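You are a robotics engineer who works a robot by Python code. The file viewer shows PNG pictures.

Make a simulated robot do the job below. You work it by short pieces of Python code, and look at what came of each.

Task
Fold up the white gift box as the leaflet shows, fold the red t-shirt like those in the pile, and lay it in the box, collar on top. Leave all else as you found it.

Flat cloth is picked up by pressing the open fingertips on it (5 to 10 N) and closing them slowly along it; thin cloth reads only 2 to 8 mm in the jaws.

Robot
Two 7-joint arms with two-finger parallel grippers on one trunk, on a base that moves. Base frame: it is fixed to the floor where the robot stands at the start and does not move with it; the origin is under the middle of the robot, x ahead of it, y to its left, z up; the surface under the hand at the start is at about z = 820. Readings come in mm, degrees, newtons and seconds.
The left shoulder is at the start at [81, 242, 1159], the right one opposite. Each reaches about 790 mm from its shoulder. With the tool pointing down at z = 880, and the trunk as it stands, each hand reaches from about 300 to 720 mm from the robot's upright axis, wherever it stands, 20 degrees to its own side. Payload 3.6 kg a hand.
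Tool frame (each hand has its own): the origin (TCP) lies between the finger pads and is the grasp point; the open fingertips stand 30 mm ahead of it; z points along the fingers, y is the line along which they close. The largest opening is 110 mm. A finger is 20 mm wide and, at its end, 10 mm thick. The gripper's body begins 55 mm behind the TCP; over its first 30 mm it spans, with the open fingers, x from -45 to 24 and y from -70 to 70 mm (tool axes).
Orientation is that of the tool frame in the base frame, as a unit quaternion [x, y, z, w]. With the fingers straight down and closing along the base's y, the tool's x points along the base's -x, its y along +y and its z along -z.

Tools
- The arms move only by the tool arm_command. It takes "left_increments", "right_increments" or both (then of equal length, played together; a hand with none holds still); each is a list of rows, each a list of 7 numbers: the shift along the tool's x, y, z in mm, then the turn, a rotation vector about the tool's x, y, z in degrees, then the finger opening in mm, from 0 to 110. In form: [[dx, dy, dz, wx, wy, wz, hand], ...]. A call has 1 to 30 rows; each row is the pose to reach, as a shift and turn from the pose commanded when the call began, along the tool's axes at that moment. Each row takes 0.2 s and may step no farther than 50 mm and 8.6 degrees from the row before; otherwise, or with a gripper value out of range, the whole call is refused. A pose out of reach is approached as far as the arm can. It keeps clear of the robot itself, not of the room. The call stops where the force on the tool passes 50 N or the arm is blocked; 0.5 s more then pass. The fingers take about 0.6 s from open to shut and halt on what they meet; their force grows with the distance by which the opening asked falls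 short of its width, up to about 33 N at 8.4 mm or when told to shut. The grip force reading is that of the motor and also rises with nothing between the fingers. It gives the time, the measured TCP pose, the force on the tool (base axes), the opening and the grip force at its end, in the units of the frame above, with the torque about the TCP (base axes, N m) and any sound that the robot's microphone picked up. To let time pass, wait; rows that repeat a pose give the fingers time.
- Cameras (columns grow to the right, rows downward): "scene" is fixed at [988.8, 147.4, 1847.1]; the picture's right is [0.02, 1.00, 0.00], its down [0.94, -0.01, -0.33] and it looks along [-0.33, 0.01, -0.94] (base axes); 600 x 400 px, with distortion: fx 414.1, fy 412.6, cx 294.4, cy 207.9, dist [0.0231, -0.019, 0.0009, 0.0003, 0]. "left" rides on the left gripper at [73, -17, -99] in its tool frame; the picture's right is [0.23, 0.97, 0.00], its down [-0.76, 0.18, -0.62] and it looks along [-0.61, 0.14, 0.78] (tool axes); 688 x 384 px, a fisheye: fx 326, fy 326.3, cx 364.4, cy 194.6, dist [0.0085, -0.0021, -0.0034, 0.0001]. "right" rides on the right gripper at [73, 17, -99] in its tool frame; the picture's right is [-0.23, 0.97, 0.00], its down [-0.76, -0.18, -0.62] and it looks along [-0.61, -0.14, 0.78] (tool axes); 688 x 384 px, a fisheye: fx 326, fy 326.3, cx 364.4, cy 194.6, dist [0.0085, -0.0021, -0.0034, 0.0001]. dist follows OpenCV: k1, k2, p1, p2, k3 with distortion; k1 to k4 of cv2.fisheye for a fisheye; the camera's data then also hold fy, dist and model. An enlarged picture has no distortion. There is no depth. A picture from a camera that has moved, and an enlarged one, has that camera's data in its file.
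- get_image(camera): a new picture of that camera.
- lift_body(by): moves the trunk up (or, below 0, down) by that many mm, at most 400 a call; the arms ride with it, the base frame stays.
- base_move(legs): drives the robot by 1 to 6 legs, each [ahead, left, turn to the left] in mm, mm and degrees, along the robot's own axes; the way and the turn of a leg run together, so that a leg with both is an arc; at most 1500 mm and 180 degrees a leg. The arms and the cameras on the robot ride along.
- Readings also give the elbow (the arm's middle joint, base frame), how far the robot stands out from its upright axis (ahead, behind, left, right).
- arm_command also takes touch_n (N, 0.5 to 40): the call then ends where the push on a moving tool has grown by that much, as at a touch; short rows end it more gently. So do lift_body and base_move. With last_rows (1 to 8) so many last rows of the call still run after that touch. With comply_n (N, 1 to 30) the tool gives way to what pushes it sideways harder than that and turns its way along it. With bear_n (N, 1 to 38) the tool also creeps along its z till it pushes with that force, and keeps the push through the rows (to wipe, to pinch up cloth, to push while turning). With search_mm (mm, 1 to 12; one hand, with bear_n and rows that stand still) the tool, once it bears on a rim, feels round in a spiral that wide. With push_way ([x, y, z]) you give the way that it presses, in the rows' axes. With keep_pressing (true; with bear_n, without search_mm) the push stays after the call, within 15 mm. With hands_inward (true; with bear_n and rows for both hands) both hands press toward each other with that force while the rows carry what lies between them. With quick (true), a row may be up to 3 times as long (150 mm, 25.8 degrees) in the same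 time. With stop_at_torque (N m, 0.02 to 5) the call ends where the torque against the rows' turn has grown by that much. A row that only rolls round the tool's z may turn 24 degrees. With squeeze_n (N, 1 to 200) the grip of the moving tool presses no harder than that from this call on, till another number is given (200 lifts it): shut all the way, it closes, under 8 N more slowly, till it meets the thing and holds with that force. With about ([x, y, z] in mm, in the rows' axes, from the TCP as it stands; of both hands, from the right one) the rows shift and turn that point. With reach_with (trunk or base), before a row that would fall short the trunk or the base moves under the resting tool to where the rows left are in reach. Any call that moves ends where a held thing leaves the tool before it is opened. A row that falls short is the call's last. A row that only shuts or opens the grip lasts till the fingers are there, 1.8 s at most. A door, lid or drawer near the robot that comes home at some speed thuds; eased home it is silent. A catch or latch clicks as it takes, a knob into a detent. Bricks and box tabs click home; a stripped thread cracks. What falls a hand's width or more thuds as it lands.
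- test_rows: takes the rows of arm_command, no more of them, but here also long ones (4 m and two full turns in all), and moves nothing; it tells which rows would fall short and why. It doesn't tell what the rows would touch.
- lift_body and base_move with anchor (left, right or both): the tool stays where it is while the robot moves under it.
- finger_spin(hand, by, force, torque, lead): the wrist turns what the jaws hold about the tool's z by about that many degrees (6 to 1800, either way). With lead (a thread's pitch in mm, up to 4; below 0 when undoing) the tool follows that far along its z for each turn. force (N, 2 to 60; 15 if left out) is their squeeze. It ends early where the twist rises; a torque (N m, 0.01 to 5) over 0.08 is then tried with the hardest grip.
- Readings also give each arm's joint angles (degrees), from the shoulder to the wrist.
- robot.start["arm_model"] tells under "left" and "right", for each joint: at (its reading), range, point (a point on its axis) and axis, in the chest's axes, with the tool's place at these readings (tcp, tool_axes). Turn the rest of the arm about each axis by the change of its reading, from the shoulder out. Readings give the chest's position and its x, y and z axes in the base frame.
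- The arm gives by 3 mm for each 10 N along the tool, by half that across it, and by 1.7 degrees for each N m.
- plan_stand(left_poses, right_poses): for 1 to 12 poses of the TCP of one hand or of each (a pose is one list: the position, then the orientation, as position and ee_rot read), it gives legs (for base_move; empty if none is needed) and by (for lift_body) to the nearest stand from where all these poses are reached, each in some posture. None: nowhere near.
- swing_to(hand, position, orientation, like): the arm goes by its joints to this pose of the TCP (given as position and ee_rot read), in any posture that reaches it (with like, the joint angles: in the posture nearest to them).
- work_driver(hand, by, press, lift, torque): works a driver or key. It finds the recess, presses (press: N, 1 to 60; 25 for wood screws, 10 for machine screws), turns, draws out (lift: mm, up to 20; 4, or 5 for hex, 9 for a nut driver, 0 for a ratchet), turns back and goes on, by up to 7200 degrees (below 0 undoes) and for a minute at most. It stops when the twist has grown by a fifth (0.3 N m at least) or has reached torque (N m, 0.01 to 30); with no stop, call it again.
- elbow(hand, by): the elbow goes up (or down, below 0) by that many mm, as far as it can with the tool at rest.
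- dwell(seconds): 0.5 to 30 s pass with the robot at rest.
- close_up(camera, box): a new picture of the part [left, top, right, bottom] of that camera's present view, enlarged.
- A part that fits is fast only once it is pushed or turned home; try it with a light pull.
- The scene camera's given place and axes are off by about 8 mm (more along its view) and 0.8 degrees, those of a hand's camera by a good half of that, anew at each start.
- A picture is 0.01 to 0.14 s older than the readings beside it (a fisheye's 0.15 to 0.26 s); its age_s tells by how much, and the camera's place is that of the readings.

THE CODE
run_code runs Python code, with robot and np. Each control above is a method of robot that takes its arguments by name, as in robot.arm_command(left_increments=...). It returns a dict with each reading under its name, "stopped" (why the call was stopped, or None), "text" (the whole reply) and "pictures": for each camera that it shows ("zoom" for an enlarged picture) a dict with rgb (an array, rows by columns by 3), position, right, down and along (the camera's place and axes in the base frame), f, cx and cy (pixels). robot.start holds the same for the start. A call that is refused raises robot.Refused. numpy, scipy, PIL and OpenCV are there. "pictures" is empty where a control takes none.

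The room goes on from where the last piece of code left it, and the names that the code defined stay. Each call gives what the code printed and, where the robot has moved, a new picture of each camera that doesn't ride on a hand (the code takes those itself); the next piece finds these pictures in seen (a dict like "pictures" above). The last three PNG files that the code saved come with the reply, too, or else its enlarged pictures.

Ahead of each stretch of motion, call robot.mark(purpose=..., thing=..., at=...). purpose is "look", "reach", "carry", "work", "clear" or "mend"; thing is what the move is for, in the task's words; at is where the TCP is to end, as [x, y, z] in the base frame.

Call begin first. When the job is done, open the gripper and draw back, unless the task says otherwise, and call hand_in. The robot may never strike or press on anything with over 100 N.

Request:
begin()

```text
The code runs in /workdir/runs/start0.
t: 0.0
left_position: [306.3, 518.5, 1048.5]
left_ee_rot: [0.0, 1.0, 0.001, 0.0]
left_contact_force: [0.8, 0.1, 0.3]
left_wrist_torque: [0.01, -0.02, 0.01]
left_width: 110.0
left_grasp_force: 0.0
left_joint angles: [102.0, -3.9, 76.3, 116.8, 37.0, 126.4, 21.3]
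left_elbow: [395.3, 247.2, 1178.3]
right_position: [473.4, -111.2, 1021.0]
right_ee_rot: [0.0, 1.0, 0.001, 0.001]
right_contact_force: [0.7, 1.3, 0.3]
right_wrist_torque: [0.0, -0.01, -0.01]
right_width: 110.0
right_grasp_force: 0.1
right_joint angles: [123.1, 28.5, -110.0, 103.8, -99.4, 92.7, -138.0]
right_elbow: [347.4, -367.2, 1264.5]
trunk travel left (down, up): [-275.0, 488.0]
robot x, y, heading: [-0.9, 1.7, -0.0]
stands out: [533.0, 273.0, 588.0, 435.0]
chest position: [62.4, 0.7, 1161.0]
chest axes: [[0.9852, 0.0, -0.1713], [0.0, 1.0, -0.0001], [0.1713, 0.0001, 0.9852]]
at 0 s; pictures: scene
```

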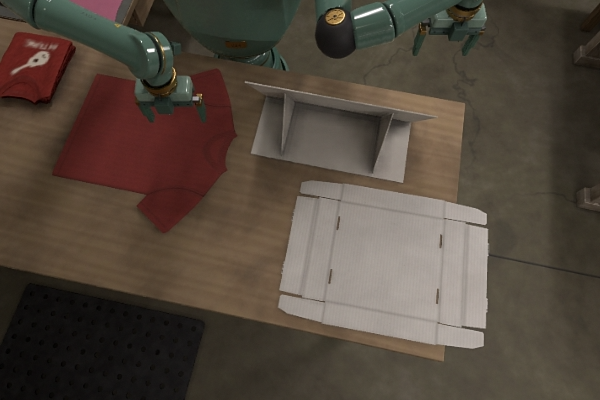

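```python
import numpy as np
from PIL import Image
print(robot.start.keys())
print(robot.start['arm_model'])
def save(p,name):
    Image.fromarray(p['rgb']).save(name)
r=robot.get_image(camera='left'); save(r['pictures']['left'],'l.png'); print(r['text'])
print({k:v for k,v in r['pictures']['left'].items() if k!='rgb'})
r=robot.get_image(camera='right'); save(r['pictures']['right'],'r.png')
r=robot.close_up(camera='scene',box=[230,60,510,360]); save(r['pictures']['zoom'],'z.png')
print({k:v for k,v in r['pictures']['zoom'].items() if k!='rgb'}, r['pictures']['zoom']['rgb'].shape)
```

```text
dict_keys(['stopped', 'text', 't', 'left_position', 'left_ee_rot', 'left_contact_force', 'left_wrist_torque', 'left_width', 'left_grasp_force', 'left_joint angles', 'left_elbow', 'right_position', 'right_ee_rot', 'right_contact_force', 'right_wrist_torque', 'right_width', 'right_grasp_force', 'right_joint angles', 'right_elbow', 'trunk travel left (down, up)', 'robot x, y, heading', 'stands out', 'chest position', 'chest axes', 'pictures', 'arm_model'])
{'left': {'at': [102.04, -3.91, 76.28, 116.77, 37.04, 126.39, 21.33], 'range': [[-66.0, 170.0], [-23.0, 147.0], [-147.0, 147.0], [2.0, 144.0], [-164.0, 164.0], [-164.0, 164.0], [-172.0, 172.0]], 'point': [[19.3, 173.6, 0.2], [19.3, 241.6, 0.2], [110.6, 235.2, 19.7], [324.1, 248.6, 72.5], [310.5, 342.2, 92.7], [227.0, 517.6, 117.3], [236.5, 517.8, 63.1]], 'axis': [[0.0, -1.0, -0.0001], [-0.2091, -0.0001, 0.9779], [-0.9756, 0.0681, -0.2087], [-0.219, -0.2366, 0.9466], [0.4259, -0.896, -0.1255], [-0.3962, -0.8077, 0.4366], [-0.172, -0.0024, 0.9851]], 'slides': [False, False, False, False, False, False, False], 'tcp': [259.7, 518.1, -69.9], 'tool_axes': [[-0.9851, 0.0003, -0.172], [-0.0001, 1.0, 0.0024], [0.172, 0.0024, -0.9851]]}, 'right':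 {'at': [123.13, 28.48, -109.99, 103.75, -99.43, 92.67, -137.98], 'range': [[-66.0, 170.0], [-23.0, 147.0], [-147.0, 147.0], [2.0, 144.0], [-164.0, 164.0], [-164.0, 164.0], [-172.0, 172.0]], 'point': [[19.3, -173.8, 0.2], [19.3, -241.8, 0.2], [88.2, -286.4, 45.2], [265.3, -366.5, 149.0], [324.2, -289.9, 148.1], [396.9, -110.6, 117.9], [406.3, -110.6, 63.7]], 'axis': [[0.0, -1.0, -0.0001], [0.547, 0.0001, -0.8371], [0.7358, -0.4769, 0.4808], [-0.3776, 0.3005, 0.8759], [0.3711, 0.9157, -0.1541], [-0.4855, 0.6434, -0.5919], [0.1709, -0.0001, -0.9853]], 'slides': [False, False, False, False, False, False, False], 'tcp': [429.4, -110.6, -69.3], 'tool_axes': [[-0.9853, 0.0002, -0.1709], [0.0002, 1.0, -0.0001], [0.1709, -0.0001, -0.9853]]}}
taken
{'position': array([ 233.8,  502. , 1147.2]), 'right': array([-0.2284,  0.9736,  0.002 ]), 'down': array([0.761 , 0.1772, 0.6242]), 'along': array([ 0.6073,  0.1442, -0.7813]), 'f': 326.0, 'cx': 364.4, 'cy': 194.6, 'fy': 326.3, 'dist': array([ 0.0085, -0.0021, -0.0034,  0.0001]), 'model': 'fisheye', 'age_s': 0.198}
{'position': array([ 988.8,  147.4, 1847.1]), 'right': array([0.0156, 0.9999, 0.    ]), 'down': array([ 0.9434, -0.0147, -0.3314]), 'along': array([-0.3314,  0.0052, -0.9435]), 'f': 546.0, 'cx': 201.0, 'cy': 195.2, 'age_s': 0.046} (396, 600, 3)
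at 0 s; pictures: l.png, r.png, z.png
```

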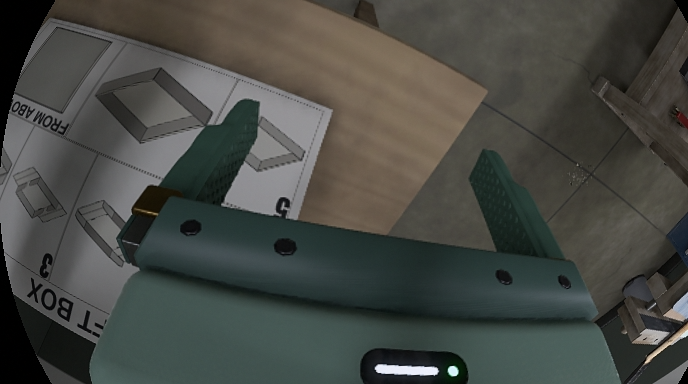

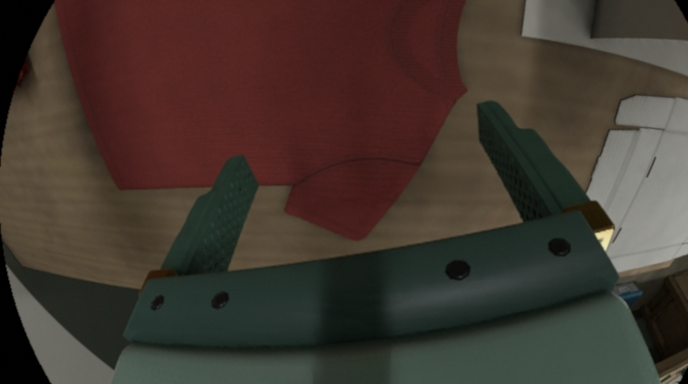

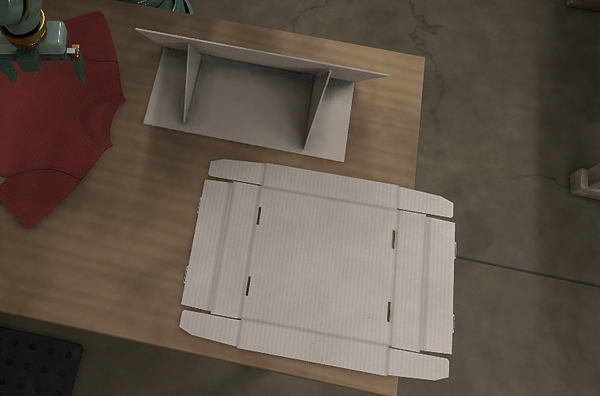

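```python
r=robot.close_up(camera='left',box=[0,0,345,345]); p=r['pictures']['zoom']; Image.fromarray(p['rgb']).rotate(180).save('z1.png')
r=robot.close_up(camera='scene',box=[0,15,120,115]); save(r['pictures']['zoom'],'z2.png')
r=robot.close_up(camera='scene',box=[270,170,500,360]); save(r['pictures']['zoom'],'z3.png')
print(r['pictures']['zoom']['rgb'].shape)
```

```text
(396, 600, 3)
at 0 s; pictures: z1.png, z2.png, z3.png
```

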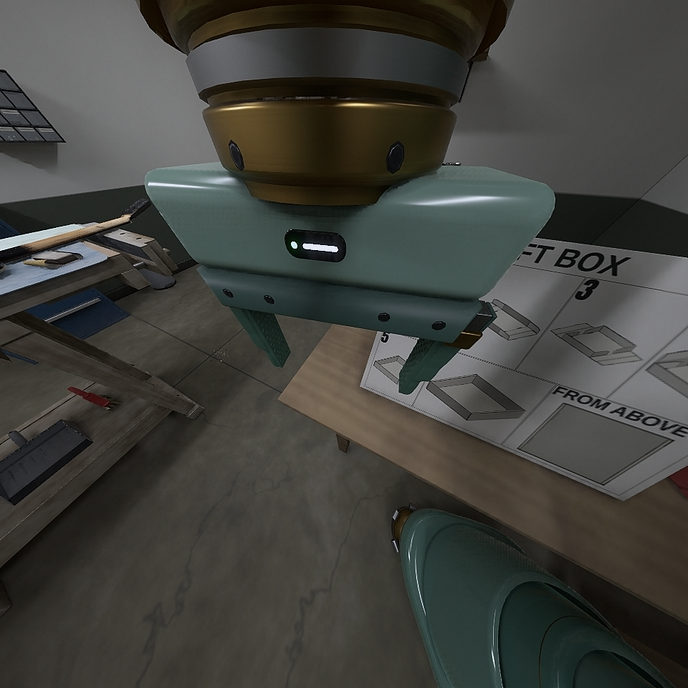

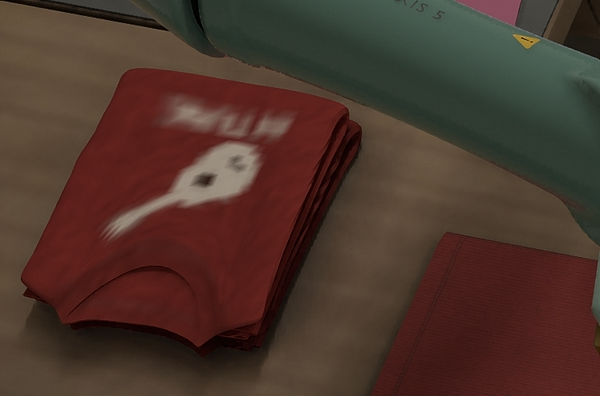

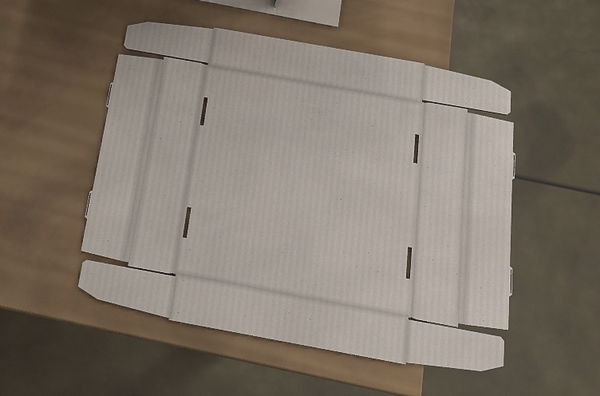

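```python
r=robot.close_up(camera='left',box=[0,130,170,330]); p=r['pictures']['zoom']; Image.fromarray(p['rgb']).rotate(180).save('z1.png'); print(p['rgb'].shape,{k:v for k,v in p.items() if k!='rgb'})
r=robot.close_up(camera='left',box=[10,10,220,170]); p=r['pictures']['zoom']; Image.fromarray(p['rgb']).rotate(180).save('z2.png'); print(p['rgb'].shape,{k:v for k,v in p.items() if k!='rgb'})
r=robot.close_up(camera='left',box=[200,80,340,230]); p=r['pictures']['zoom']; Image.fromarray(p['rgb']).rotate(180).save('z3.png'); print(p['rgb'].shape,{k:v for k,v in p.items() if k!='rgb'})
```

```text
(688, 688, 3) {'position': array([ 233.8,  502. , 1147.2]), 'right': array([-0.2284,  0.9736,  0.002 ]), 'down': array([0.761 , 0.1772, 0.6242]), 'along': array([ 0.6073,  0.1442, -0.7813]), 'f': 160.4, 'cx': 343.9, 'cy': 343.9, 'age_s': 0.198}
(688, 688, 3) {'position': array([ 233.8,  502. , 1147.2]), 'right': array([-0.2284,  0.9736,  0.002 ]), 'down': array([0.761 , 0.1772, 0.6242]), 'along': array([ 0.6073,  0.1442, -0.7813]), 'f': 333.4, 'cx': 714.8, 'cy': 714.8, 'age_s': 0.198}
(688, 688, 3) {'position': array([ 233.8,  502. , 1147.2]), 'right': array([-0.2284,  0.9736,  0.002 ]), 'down': array([0.761 , 0.1772, 0.6242]), 'along': array([ 0.6073,  0.1442, -0.7813]), 'f': 1321.8, 'cx': 774.6, 'cy': 530.8, 'age_s': 0.198}
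at 0 s; pictures: z1.png, z2.png, z3.png
```

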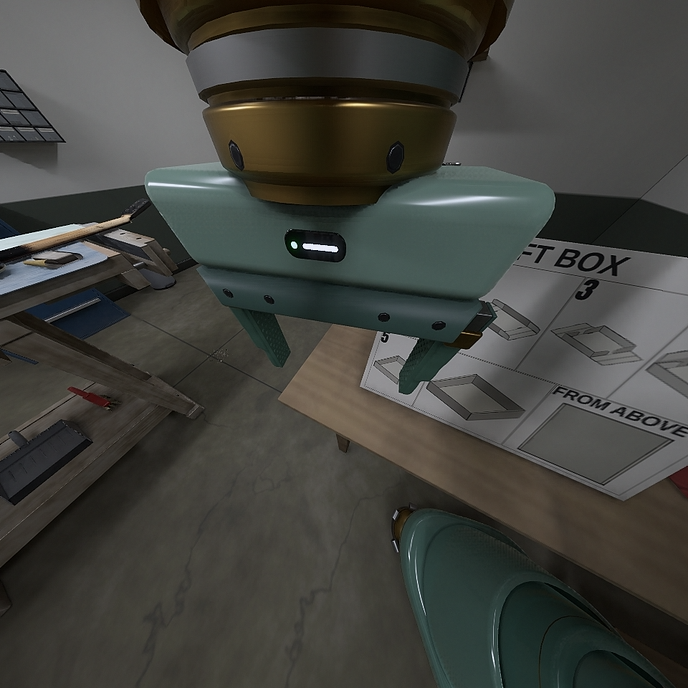

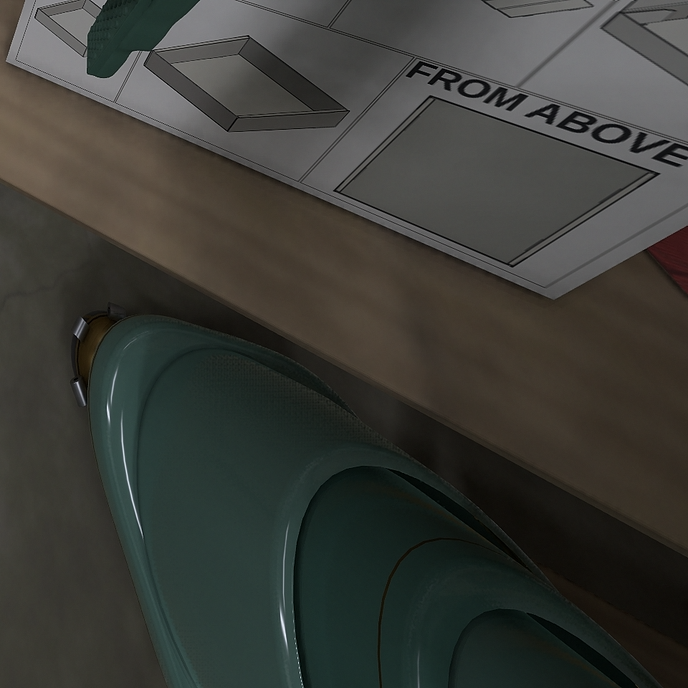

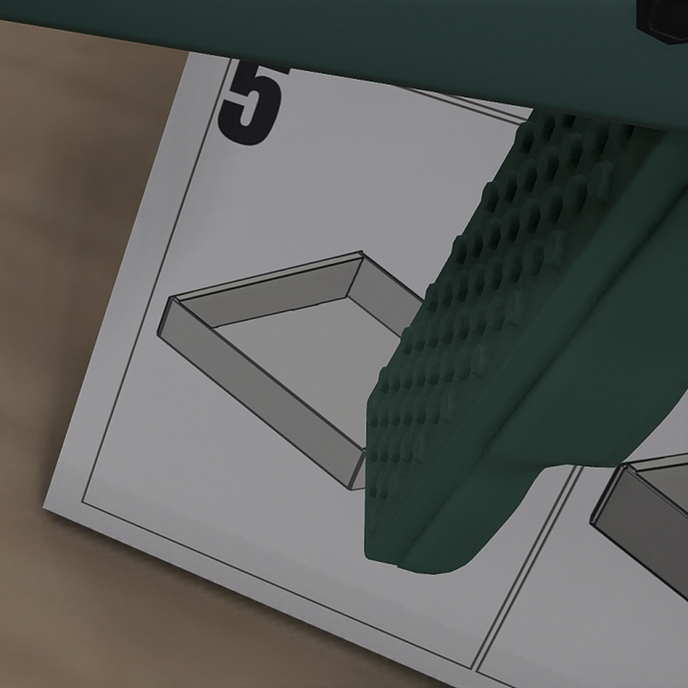

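```python
import cv2
from scipy.spatial.transform import Rotation as R
def ray(p,u,v):
    if p.get('model')=='fisheye':
        K=np.array([[p['f'],0,p['cx']],[0,p['fy'],p['cy']],[0,0,1]])
        x,y=cv2.fisheye.undistortPoints(np.array([[[u,v]]],float),K,np.array(p['dist'],float))[0,0]
    elif 'dist' in p:
        K=np.array([[p['f'],0,p['cx']],[0,p['fy'],p['cy']],[0,0,1]])
        x,y=cv2.undistortPoints(np.array([[[u,v]]],float),K,np.array(p['dist'],float))[0,0]
    else:
        x=(u-p['cx'])/p['f']; y=(v-p['cy'])/p['f']
    d=x*np.array(p['right'])+y*np.array(p['down'])+np.array(p['along'])
    return d/np.linalg.norm(d)
def bp(p,u,v,z=820):
    d=ray(p,u,v); o=np.array(p['position'])
    return o+d*(z-o[2])/d[2]
def proj(p,X):
    X=np.atleast_2d(X).astype(float)-np.array(p['position'])
    c=np.stack([X@p['right'],X@p['down'],X@p['along']],1)
    if p.get('model')=='fisheye':
        K=np.array([[p['f'],0,p['cx']],[0,p['fy'],p['cy']],[0,0,1]])
        r=np.hypot(c[:,0],c[:,1]); th=np.arctan2(r,c[:,2]); k=p['dist']
        td=th*(1+k[0]*th**2+k[1]*th**4+k[2]*th**6+k[3]*th**8)
        return np.stack([p['f']*td*c[:,0]/r+p['cx'],p['fy']*td*c[:,1]/r+p['cy']],1)
    elif 'dist' in p:
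        K=np.array([[p['f'],0,p['cx']],[0,p['fy'],p['cy']],[0,0,1]])
        return cv2.projectPoints(c,np.zeros(3),np.zeros(3),K,np.array(p['dist'],float))[0][:,0]
    return np.stack([p['f']*c[:,0]/c[:,2]+p['cx'],p['f']*c[:,1]/c[:,2]+p['cy']],1)
def ortho(p,x0,x1,y0,y1,z=820,s=1.5):
    # picture: right=+y, down=+x
    xs=np.arange(x0,x1,1/s); ys=np.arange(y0,y1,1/s)
    Xg,Yg=np.meshgrid(xs,ys,indexing='ij')
    P=np.stack([Xg.ravel(),Yg.ravel(),np.full(Xg.size,z)],1)
    uv=proj(p,P).astype(np.float32)
    return cv2.remap(p['rgb'],uv[:,0].reshape(Xg.shape),uv[:,1].reshape(Xg.shape),cv2.INTER_CUBIC)
def grid(im,x0,y0,s,step=50):
    im=np.ascontiguousarray(im).copy(); ov=im.copy()
    H,W=im.shape[:2]
    for x in np.arange(np.ceil(x0/step)*step,x0+H/s,step):
        v=int(round((x-x0)*s)); cv2.line(ov,(0,v),(W,v),(0,255,255),1); cv2.putText(im,str(int(x)),(2,v-2),0,0.4,(255,255,0),1);cv2.putText(ov,str(int(x)),(2,v-2),0,0.4,(255,255,0),1)
    for y in np.arange(np.ceil(y0/step)*step,y0+W/s,step):
        u=int(round((y-y0)*s)); cv2.line(ov,(u,0),(u,H),(0,255,255),1); cv2.putText(im,str(int(y)),(u+2,12),0,0.4,(255,255,0),1);cv2.putText(ov,str(int(y)),(u+2,12),0,0.4,(255,255,0),1)
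    return cv2.addWeighted(im,0.75,ov,0.25,0)
S0=robot.start['pictures']['scene']
print({k:v for k,v in S0.items() if k!='rgb'})
im=ortho(S0,100,1100,-800,800,s=0.8); Image.fromarray(grid(im,100,-800,0.8,100)).save('o1.png')
zb=robot.close_up(camera='scene',box=[270,170,500,360])['pictures']['zoom']
im=ortho(zb,520,1020,80,660,z=822,s=2); Image.fromarray(grid(im,520,80,2)).save('o2.png')
zs=robot.close_up(camera='scene',box=[40,60,250,240])['pictures']['zoom']
im=ortho(zs,220,800,-620,80,z=822,s=1.6); Image.fromarray(grid(im,220,-620,1.6)).save('o3.png')
```

```text
{'position': array([ 988.8,  147.4, 1847.1]), 'right': array([0.0156, 0.9999, 0.    ]), 'down': array([ 0.9434, -0.0147, -0.3314]), 'along': array([-0.3314,  0.0052, -0.9435]), 'f': 414.1, 'cx': 294.4, 'cy': 207.9, 'fy': 412.6, 'dist': array([ 0.0231, -0.019 ,  0.0009,  0.0003,  0.    ]), 'model': 'radial', 'age_s': 0.046}
at 0 s; pictures: o1.png, o2.png, o3.png
```

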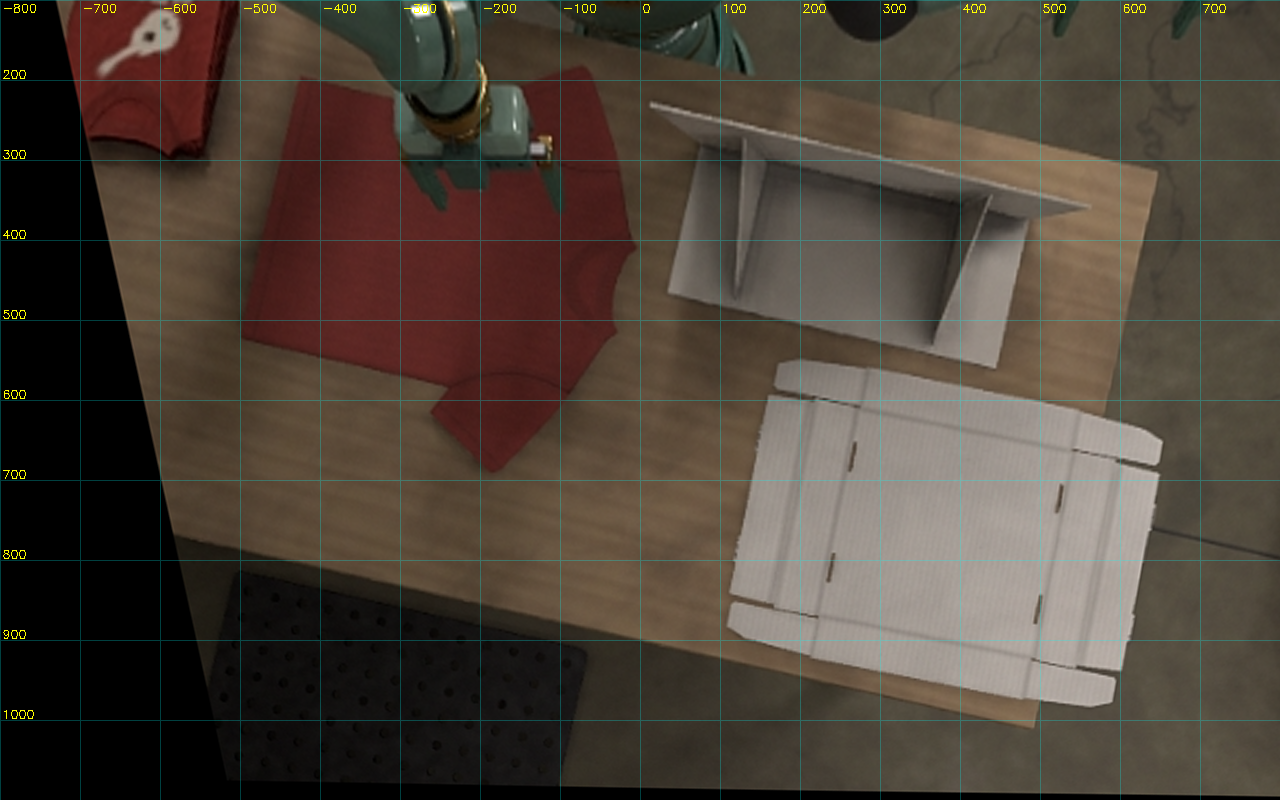

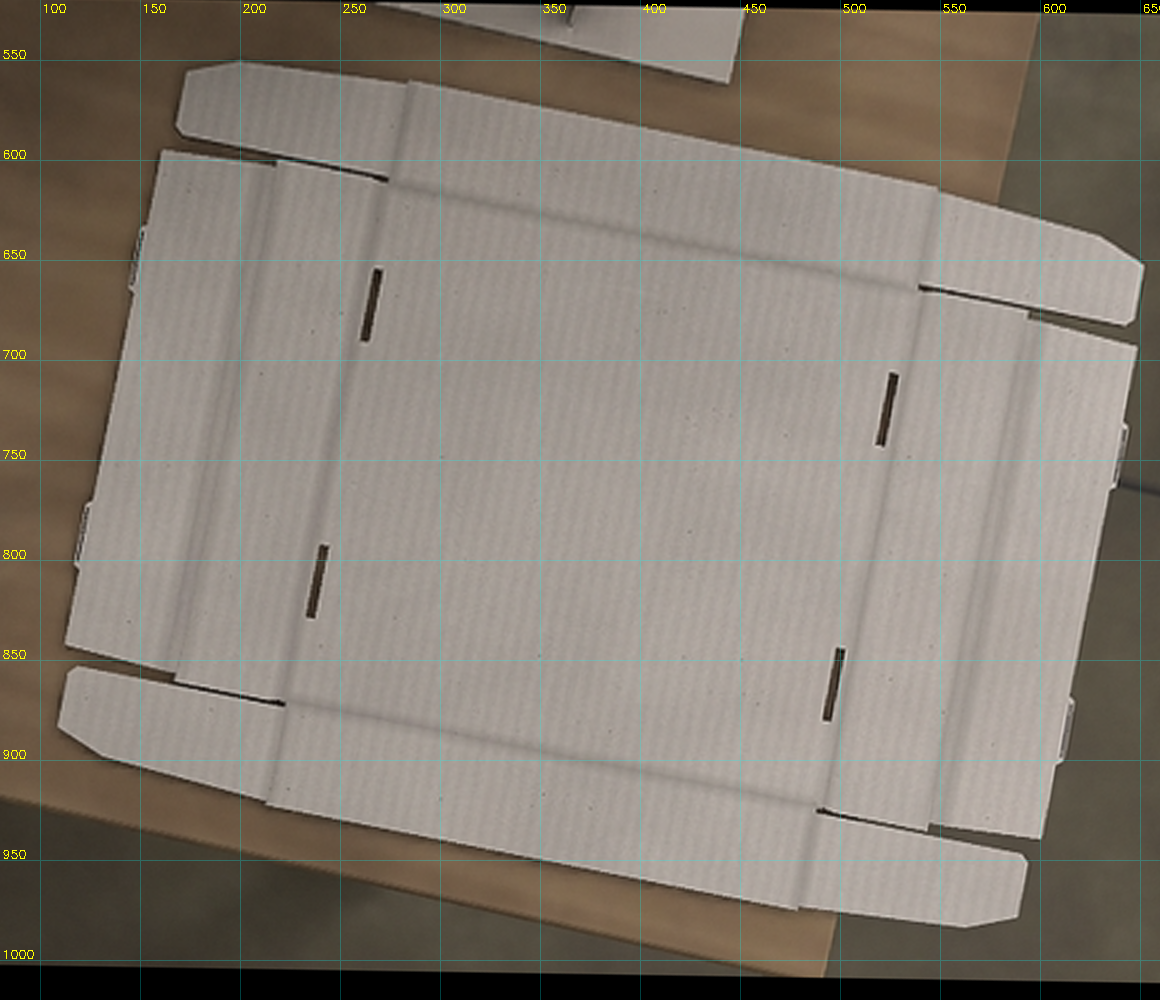

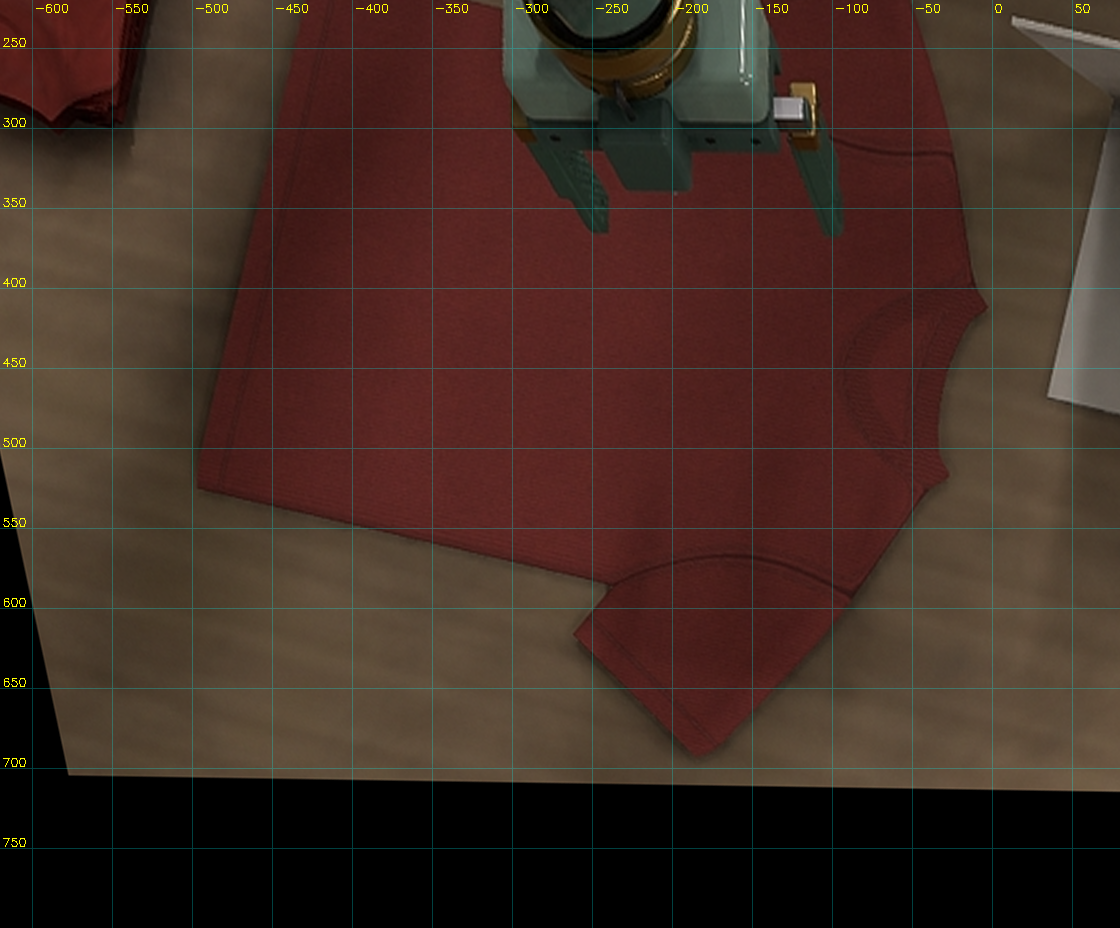

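```python
ims=[]
Z={}
for k,b in dict(a=[275,172,385,245],b=[395,190,505,263],c=[265,262,375,335],d=[390,288,500,361]).items():
    p=robot.close_up(camera='scene',box=b)['pictures']['zoom']; Z[k]=p; ims.append(p['rgb'])
Image.fromarray(np.vstack([np.hstack(ims[:2]),np.hstack(ims[2:])])).save('z1.png')
p=robot.close_up(camera='right',box=[330,0,490,160])['pictures']['zoom']; Image.fromarray(np.clip(p['rgb']*1.8,0,255).astype(np.uint8)).save('z2.png')
p=robot.close_up(camera='right',box=[560,80,688,280])['pictures']['zoom']; save(p,'z3.png')
```

```text
at 0 s; pictures: z1.png, z2.png, z3.png
```

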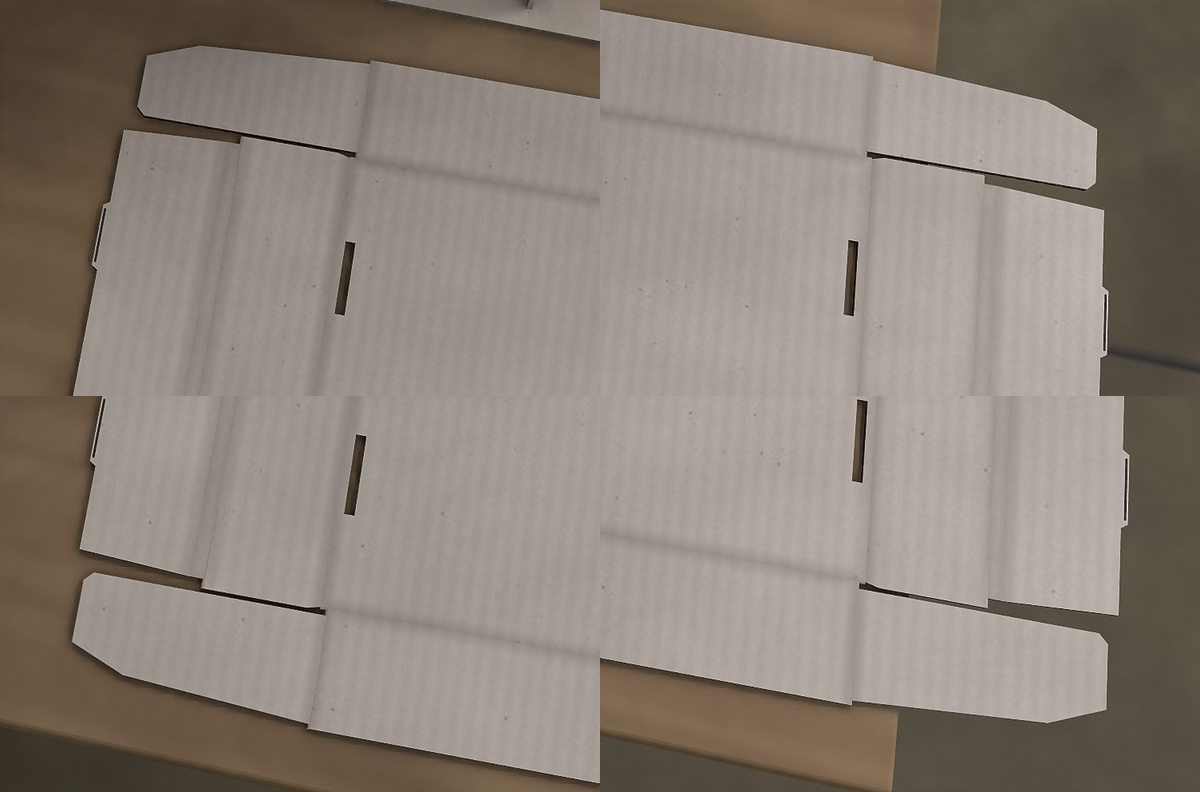

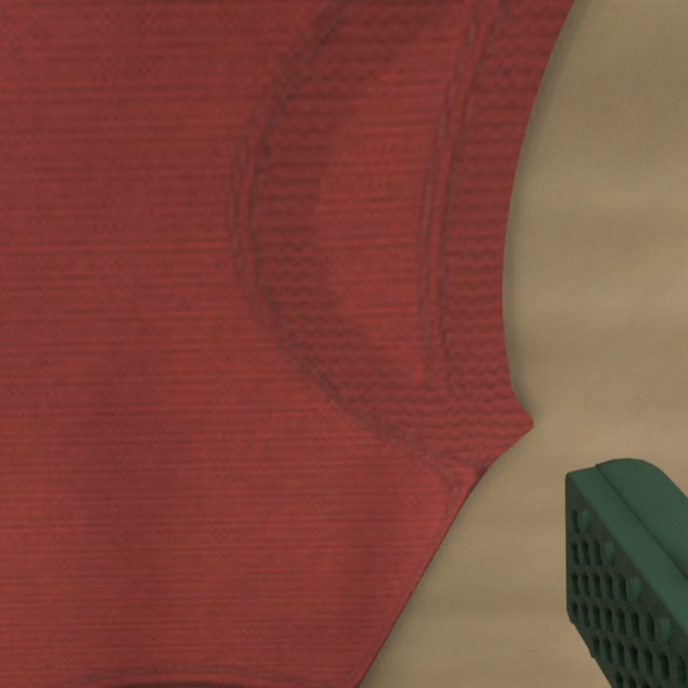

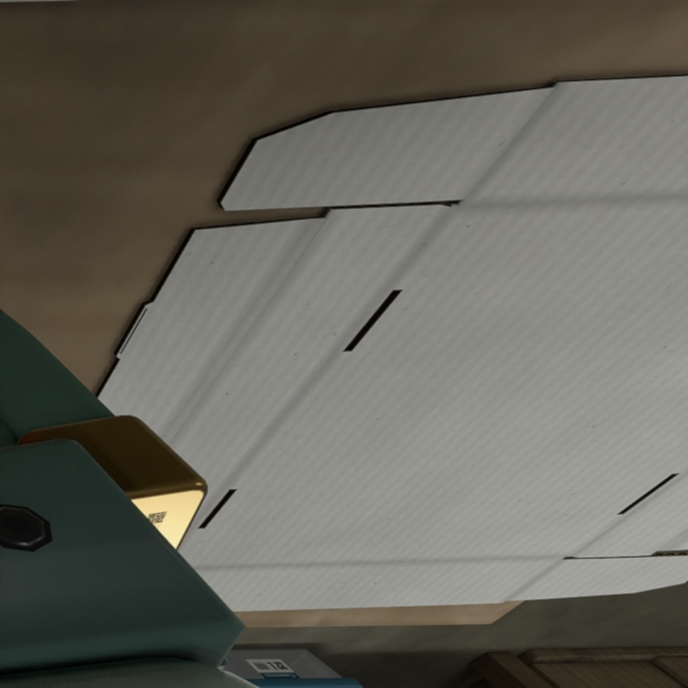

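```python
WL=robot.close_up(camera='left',box=[0,0,688,384])['pictures']['zoom']
WR=robot.close_up(camera='right',box=[0,0,688,384])['pictures']['zoom']
print(WL['f'],WR['f'],WL['rgb'].shape)
Image.fromarray(np.hstack([WL['rgb'][::-1,::-1],WR['rgb'][::-1,::-1]])).save('z1.png')
L0=robot.get_image(camera='left')['pictures']['left']; R0=robot.get_image(camera='right')['pictures']['right']
a=ortho(L0,-800,2000,-400,2400,z=0,s=0.3); a=np.clip(a*1.6,0,255).astype(np.uint8)
Image.fromarray(grid(a,-800,-400,0.3,200)).save('o1.png')
a=ortho(S0,-800,2000,-1600,1800,z=0,s=0.3); a=np.clip(a*1.6,0,255).astype(np.uint8)
Image.fromarray(grid(a,-800,-1600,0.3,200)).save('o2.png')
```

```text
160.4 160.4 (688, 688, 3)
at 0 s; pictures: z1.png, o1.png, o2.png
```

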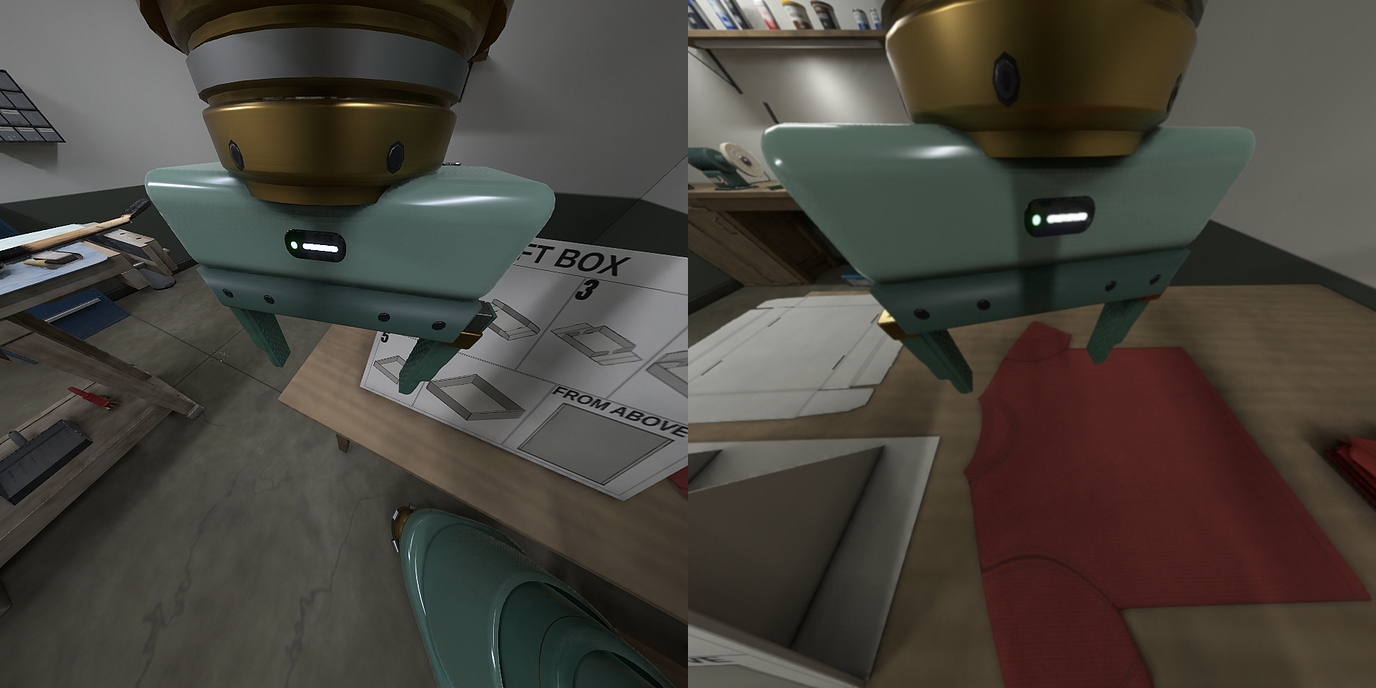

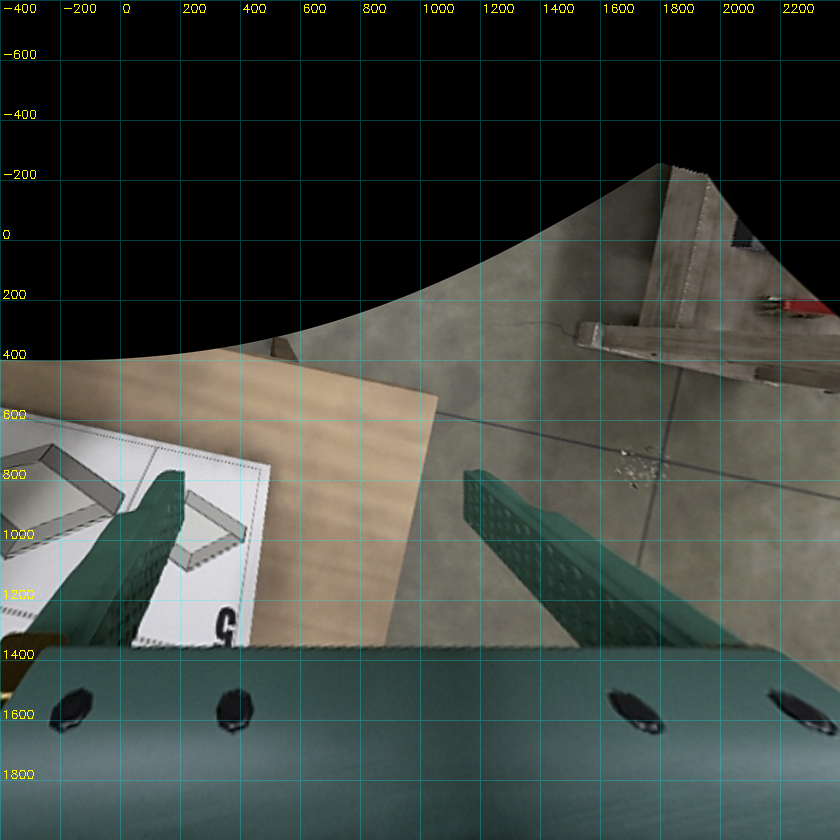

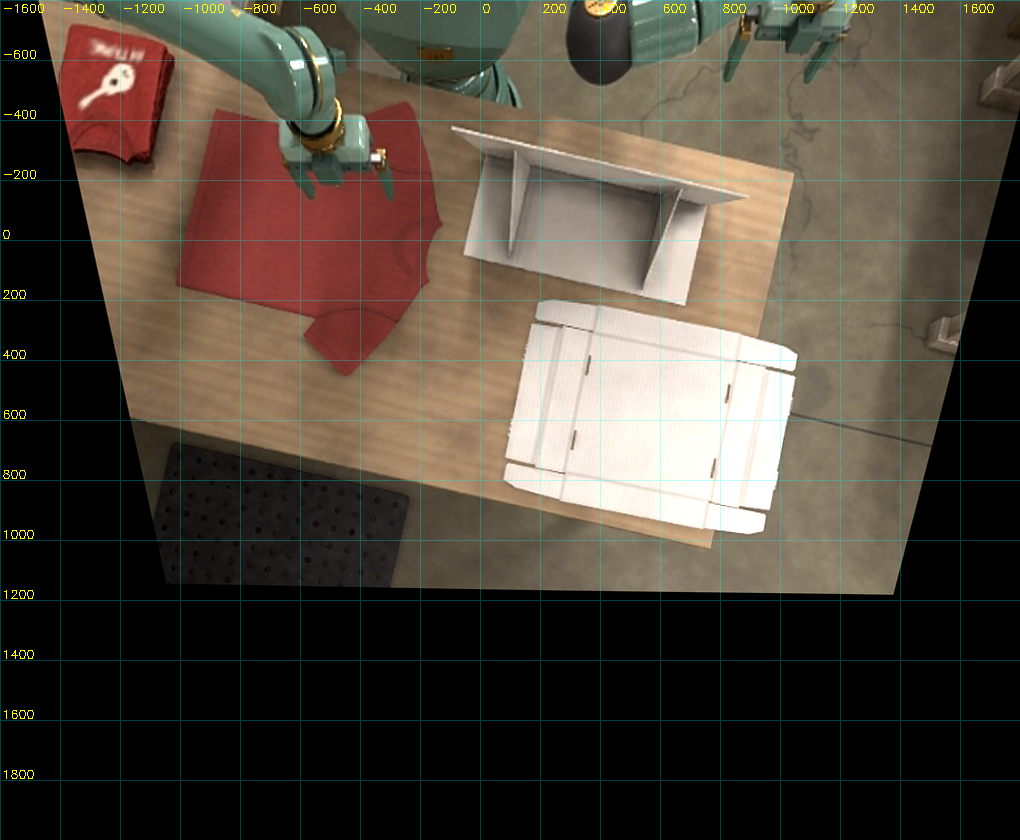

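```python
def un(u,v): return 687-u,687-v
C0=np.array([315,645.]); ex=np.array([0.978,-0.209]); ey=np.array([0.209,0.978])
def tab(P): d=np.array(P[:2])-C0; return np.round([d@ex,d@ey])
for nm,(u,v),zs_ in [('wheel',(397,525),[0,100,200]),('base edge',(425,687),[100,200,300]),('bench foot',(200,413),[0]),('bench top corner',(172,262),[700,800,900]),('bench top edge',(0,325),[700,800,900]),('bench t2',(120,262),[700,800,900]),('tablecorner',(278,400),[820]),('leg',(343,450),[0]),('leaf bl',(360,386),[820,826]),('leaf br',(624,500),[820,826])]:
    for z in zs_:
        P=bp(WL,*un(u,v),z); print(nm,z,P.round(),tab(P))
# leaflet top edge from scene: intersect with vertical plane through bottom corners
A=bp(WL,*un(360,386),823); B=bp(WL,*un(624,500),823)
n=np.cross(A-B,[0,0,1]); n/=np.linalg.norm(n)
for uv in [(245,81),(434,116)]:
    d=ray(S0,*uv); o=S0['position']; t=((A-o)@n)/(d@n); print('top',(o+t*d).round())
p=robot.close_up(camera='left',box=[560,0,688,384])['pictures']['zoom']; print(p['f'])
Image.fromarray(np.clip(WL['rgb'][::-1,::-1][150:650,0:300]*1.5,0,255).astype(np.uint8)).resize((600,1000)).save('z1.png')
```

```text
wheel 0 [ 96. 206.   0.] [-123. -475.]
wheel 100 [108. 232. 100.] [-116. -447.]
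wheel 200 [120. 258. 200.] [-110. -419.]
base edge 100 [-214.  140.  100.] [-412. -604.]
base edge 200 [-172.  175.  200.] [-378. -562.]
base edge 300 [-129.  209.  300.] [-343. -519.]
bench foot 0 [ 312. 1523.    0.] [-186.  858.]
bench top corner 700 [ 956. 1729.  700.] [ 400. 1194.]
bench top corner 800 [ 794. 1455.  800.] [300. 892.]
bench top corner 900 [ 633. 1180.  900.] [199. 590.]
bench top edge 700 [ 363. 1924.  700.] [-220. 1261.]
bench top edge 800 [ 334. 1606.  800.] [-182.  944.]
bench top edge 900 [ 305. 1288.  900.] [-144.  627.]
bench t2 700 [ 885. 2036.  700.] [ 267. 1480.]
bench t2 800 [ 740. 1693.  800.] [ 196. 1114.]
bench t2 900 [ 594. 1350.  900.] [125. 748.]
tablecorner 820 [314. 658. 820.] [-4. 12.]
leg 0 [330. 528.   0.] [  39. -112.]
leaf bl 820 [381. 500. 820.] [  95. -128.]
leaf bl 826 [379. 500. 826.] [  93. -128.]
leaf br 820 [295.  95. 820.] [  96. -542.]
leaf br 826 [294. 103. 826.] [  93. -535.]
top [279.  23. 888.]
top [387. 534. 871.]
160.4
at 0 s; pictures: z1.png
```

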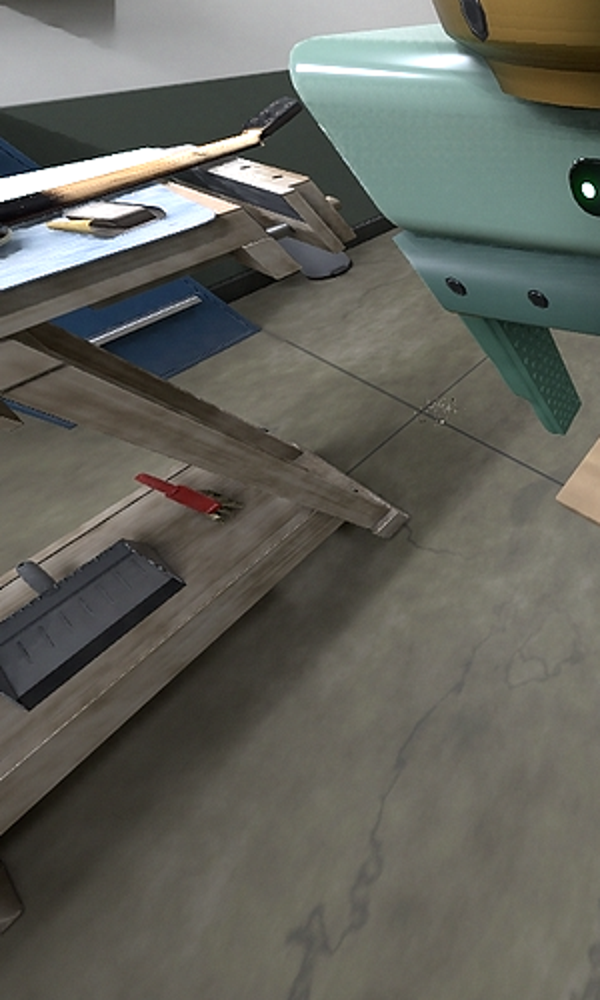

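```python
a=ortho(WL,-1200,1600,-400,2400,z=0,s=0.3); a=np.clip(a*1.8,0,255).astype(np.uint8)
Image.fromarray(grid(a,-1200,-400,0.3,200)).save('o1.png')
p=robot.close_up(camera='scene',box=[40,0,340,100])['pictures']['zoom']; Image.fromarray(np.clip(p['rgb']*1.6,0,255).astype(np.uint8)).resize((1200,792)).save('z1.png')
AM=robot.start['arm_model']
def fk_chest(side,q,full=False):
    m=AM[side]; Rm=np.eye(3); t=np.zeros(3); pts=[]; axs=[]
    for i in range(7):
        a=np.array(m['axis'][i]); a=a/np.linalg.norm(a); p=np.array(m['point'][i])
        pts.append(Rm@p+t); axs.append(Rm@a)
        Ri=R.from_rotvec(a*np.radians(q[i]-m['at'][i])).as_matrix()
        t=Rm@(p-Ri@p)+t; Rm=Rm@Ri
    P=Rm@np.array(m['tcp'])+t; O=Rm@np.array(m['tool_axes']).T
    return (P,O,np.array(pts),np.array(axs)) if full else (P,O)
def chest(st): return np.array(st['chest position']),np.array(st['chest axes']).T
def ik(side,P,O,ch,q0,it=60,margin=4):
    cp,cR=ch; Pc=cR.T@(P-cp); Oc=cR.T@O; q=np.array(q0,float); rg=np.array(AM[side]['range'])
    mid=rg.mean(1); half=(rg[:,1]-rg[:,0])/2
    for k in range(it):
        p,o,pts,axs=fk_chest(side,q,True)
        e=np.r_[Pc-p,200*R.from_matrix(Oc@o.T).as_rotvec()]
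        J=np.array([np.r_[np.cross(axs[i],p-pts[i]),200*axs[i]] for i in range(7)]).T
        Jp=J.T@np.linalg.inv(J@J.T+25*np.eye(6))
        g=-((q-mid)/half)**5*0.05
        dq=Jp@e+(np.eye(7)-Jp@J)@g
        n=np.abs(dq).max()
        if n>0.25: dq*=0.25/n
        q=np.clip(q+np.degrees(dq),rg[:,0]+margin,rg[:,1]-margin)
        if np.linalg.norm(e)<0.3 and k>3: break
    p,o=fk_chest(side,q)
    return q,np.linalg.norm(Pc-p),np.degrees(np.linalg.norm(R.from_matrix(Oc@o.T).as_rotvec()))
st=robot.start
for s in ['left','right']:
    cp,cR=chest(st); P,O,pts,ax=fk_chest(s,st[s+'_joint angles'],True); print((cR@P+cp).round(1),st[s+'_position']); print((pts@cR.T+cp).round())
```

```text
[ 305.9  518.7 1047.3] [306.3, 518.5, 1048.5]
[[  81.  174. 1158.]
 [  81.  242. 1158.]
 [ 175.  236. 1161.]
 [ 394.  249. 1177.]
 [ 384.  343. 1199.]
 [ 306.  518. 1237.]
 [ 306.  518. 1182.]]
[ 473.1 -110.  1018.9] [473.4, -111.2, 1021.0]
[[  81. -173. 1158.]
 [  81. -241. 1158.]
 [ 157. -286. 1190.]
 [ 349. -366. 1262.]
 [ 407. -289. 1251.]
 [ 473. -110. 1209.]
 [ 473. -110. 1154.]]
at 0 s; pictures: o1.png, z1.png
```

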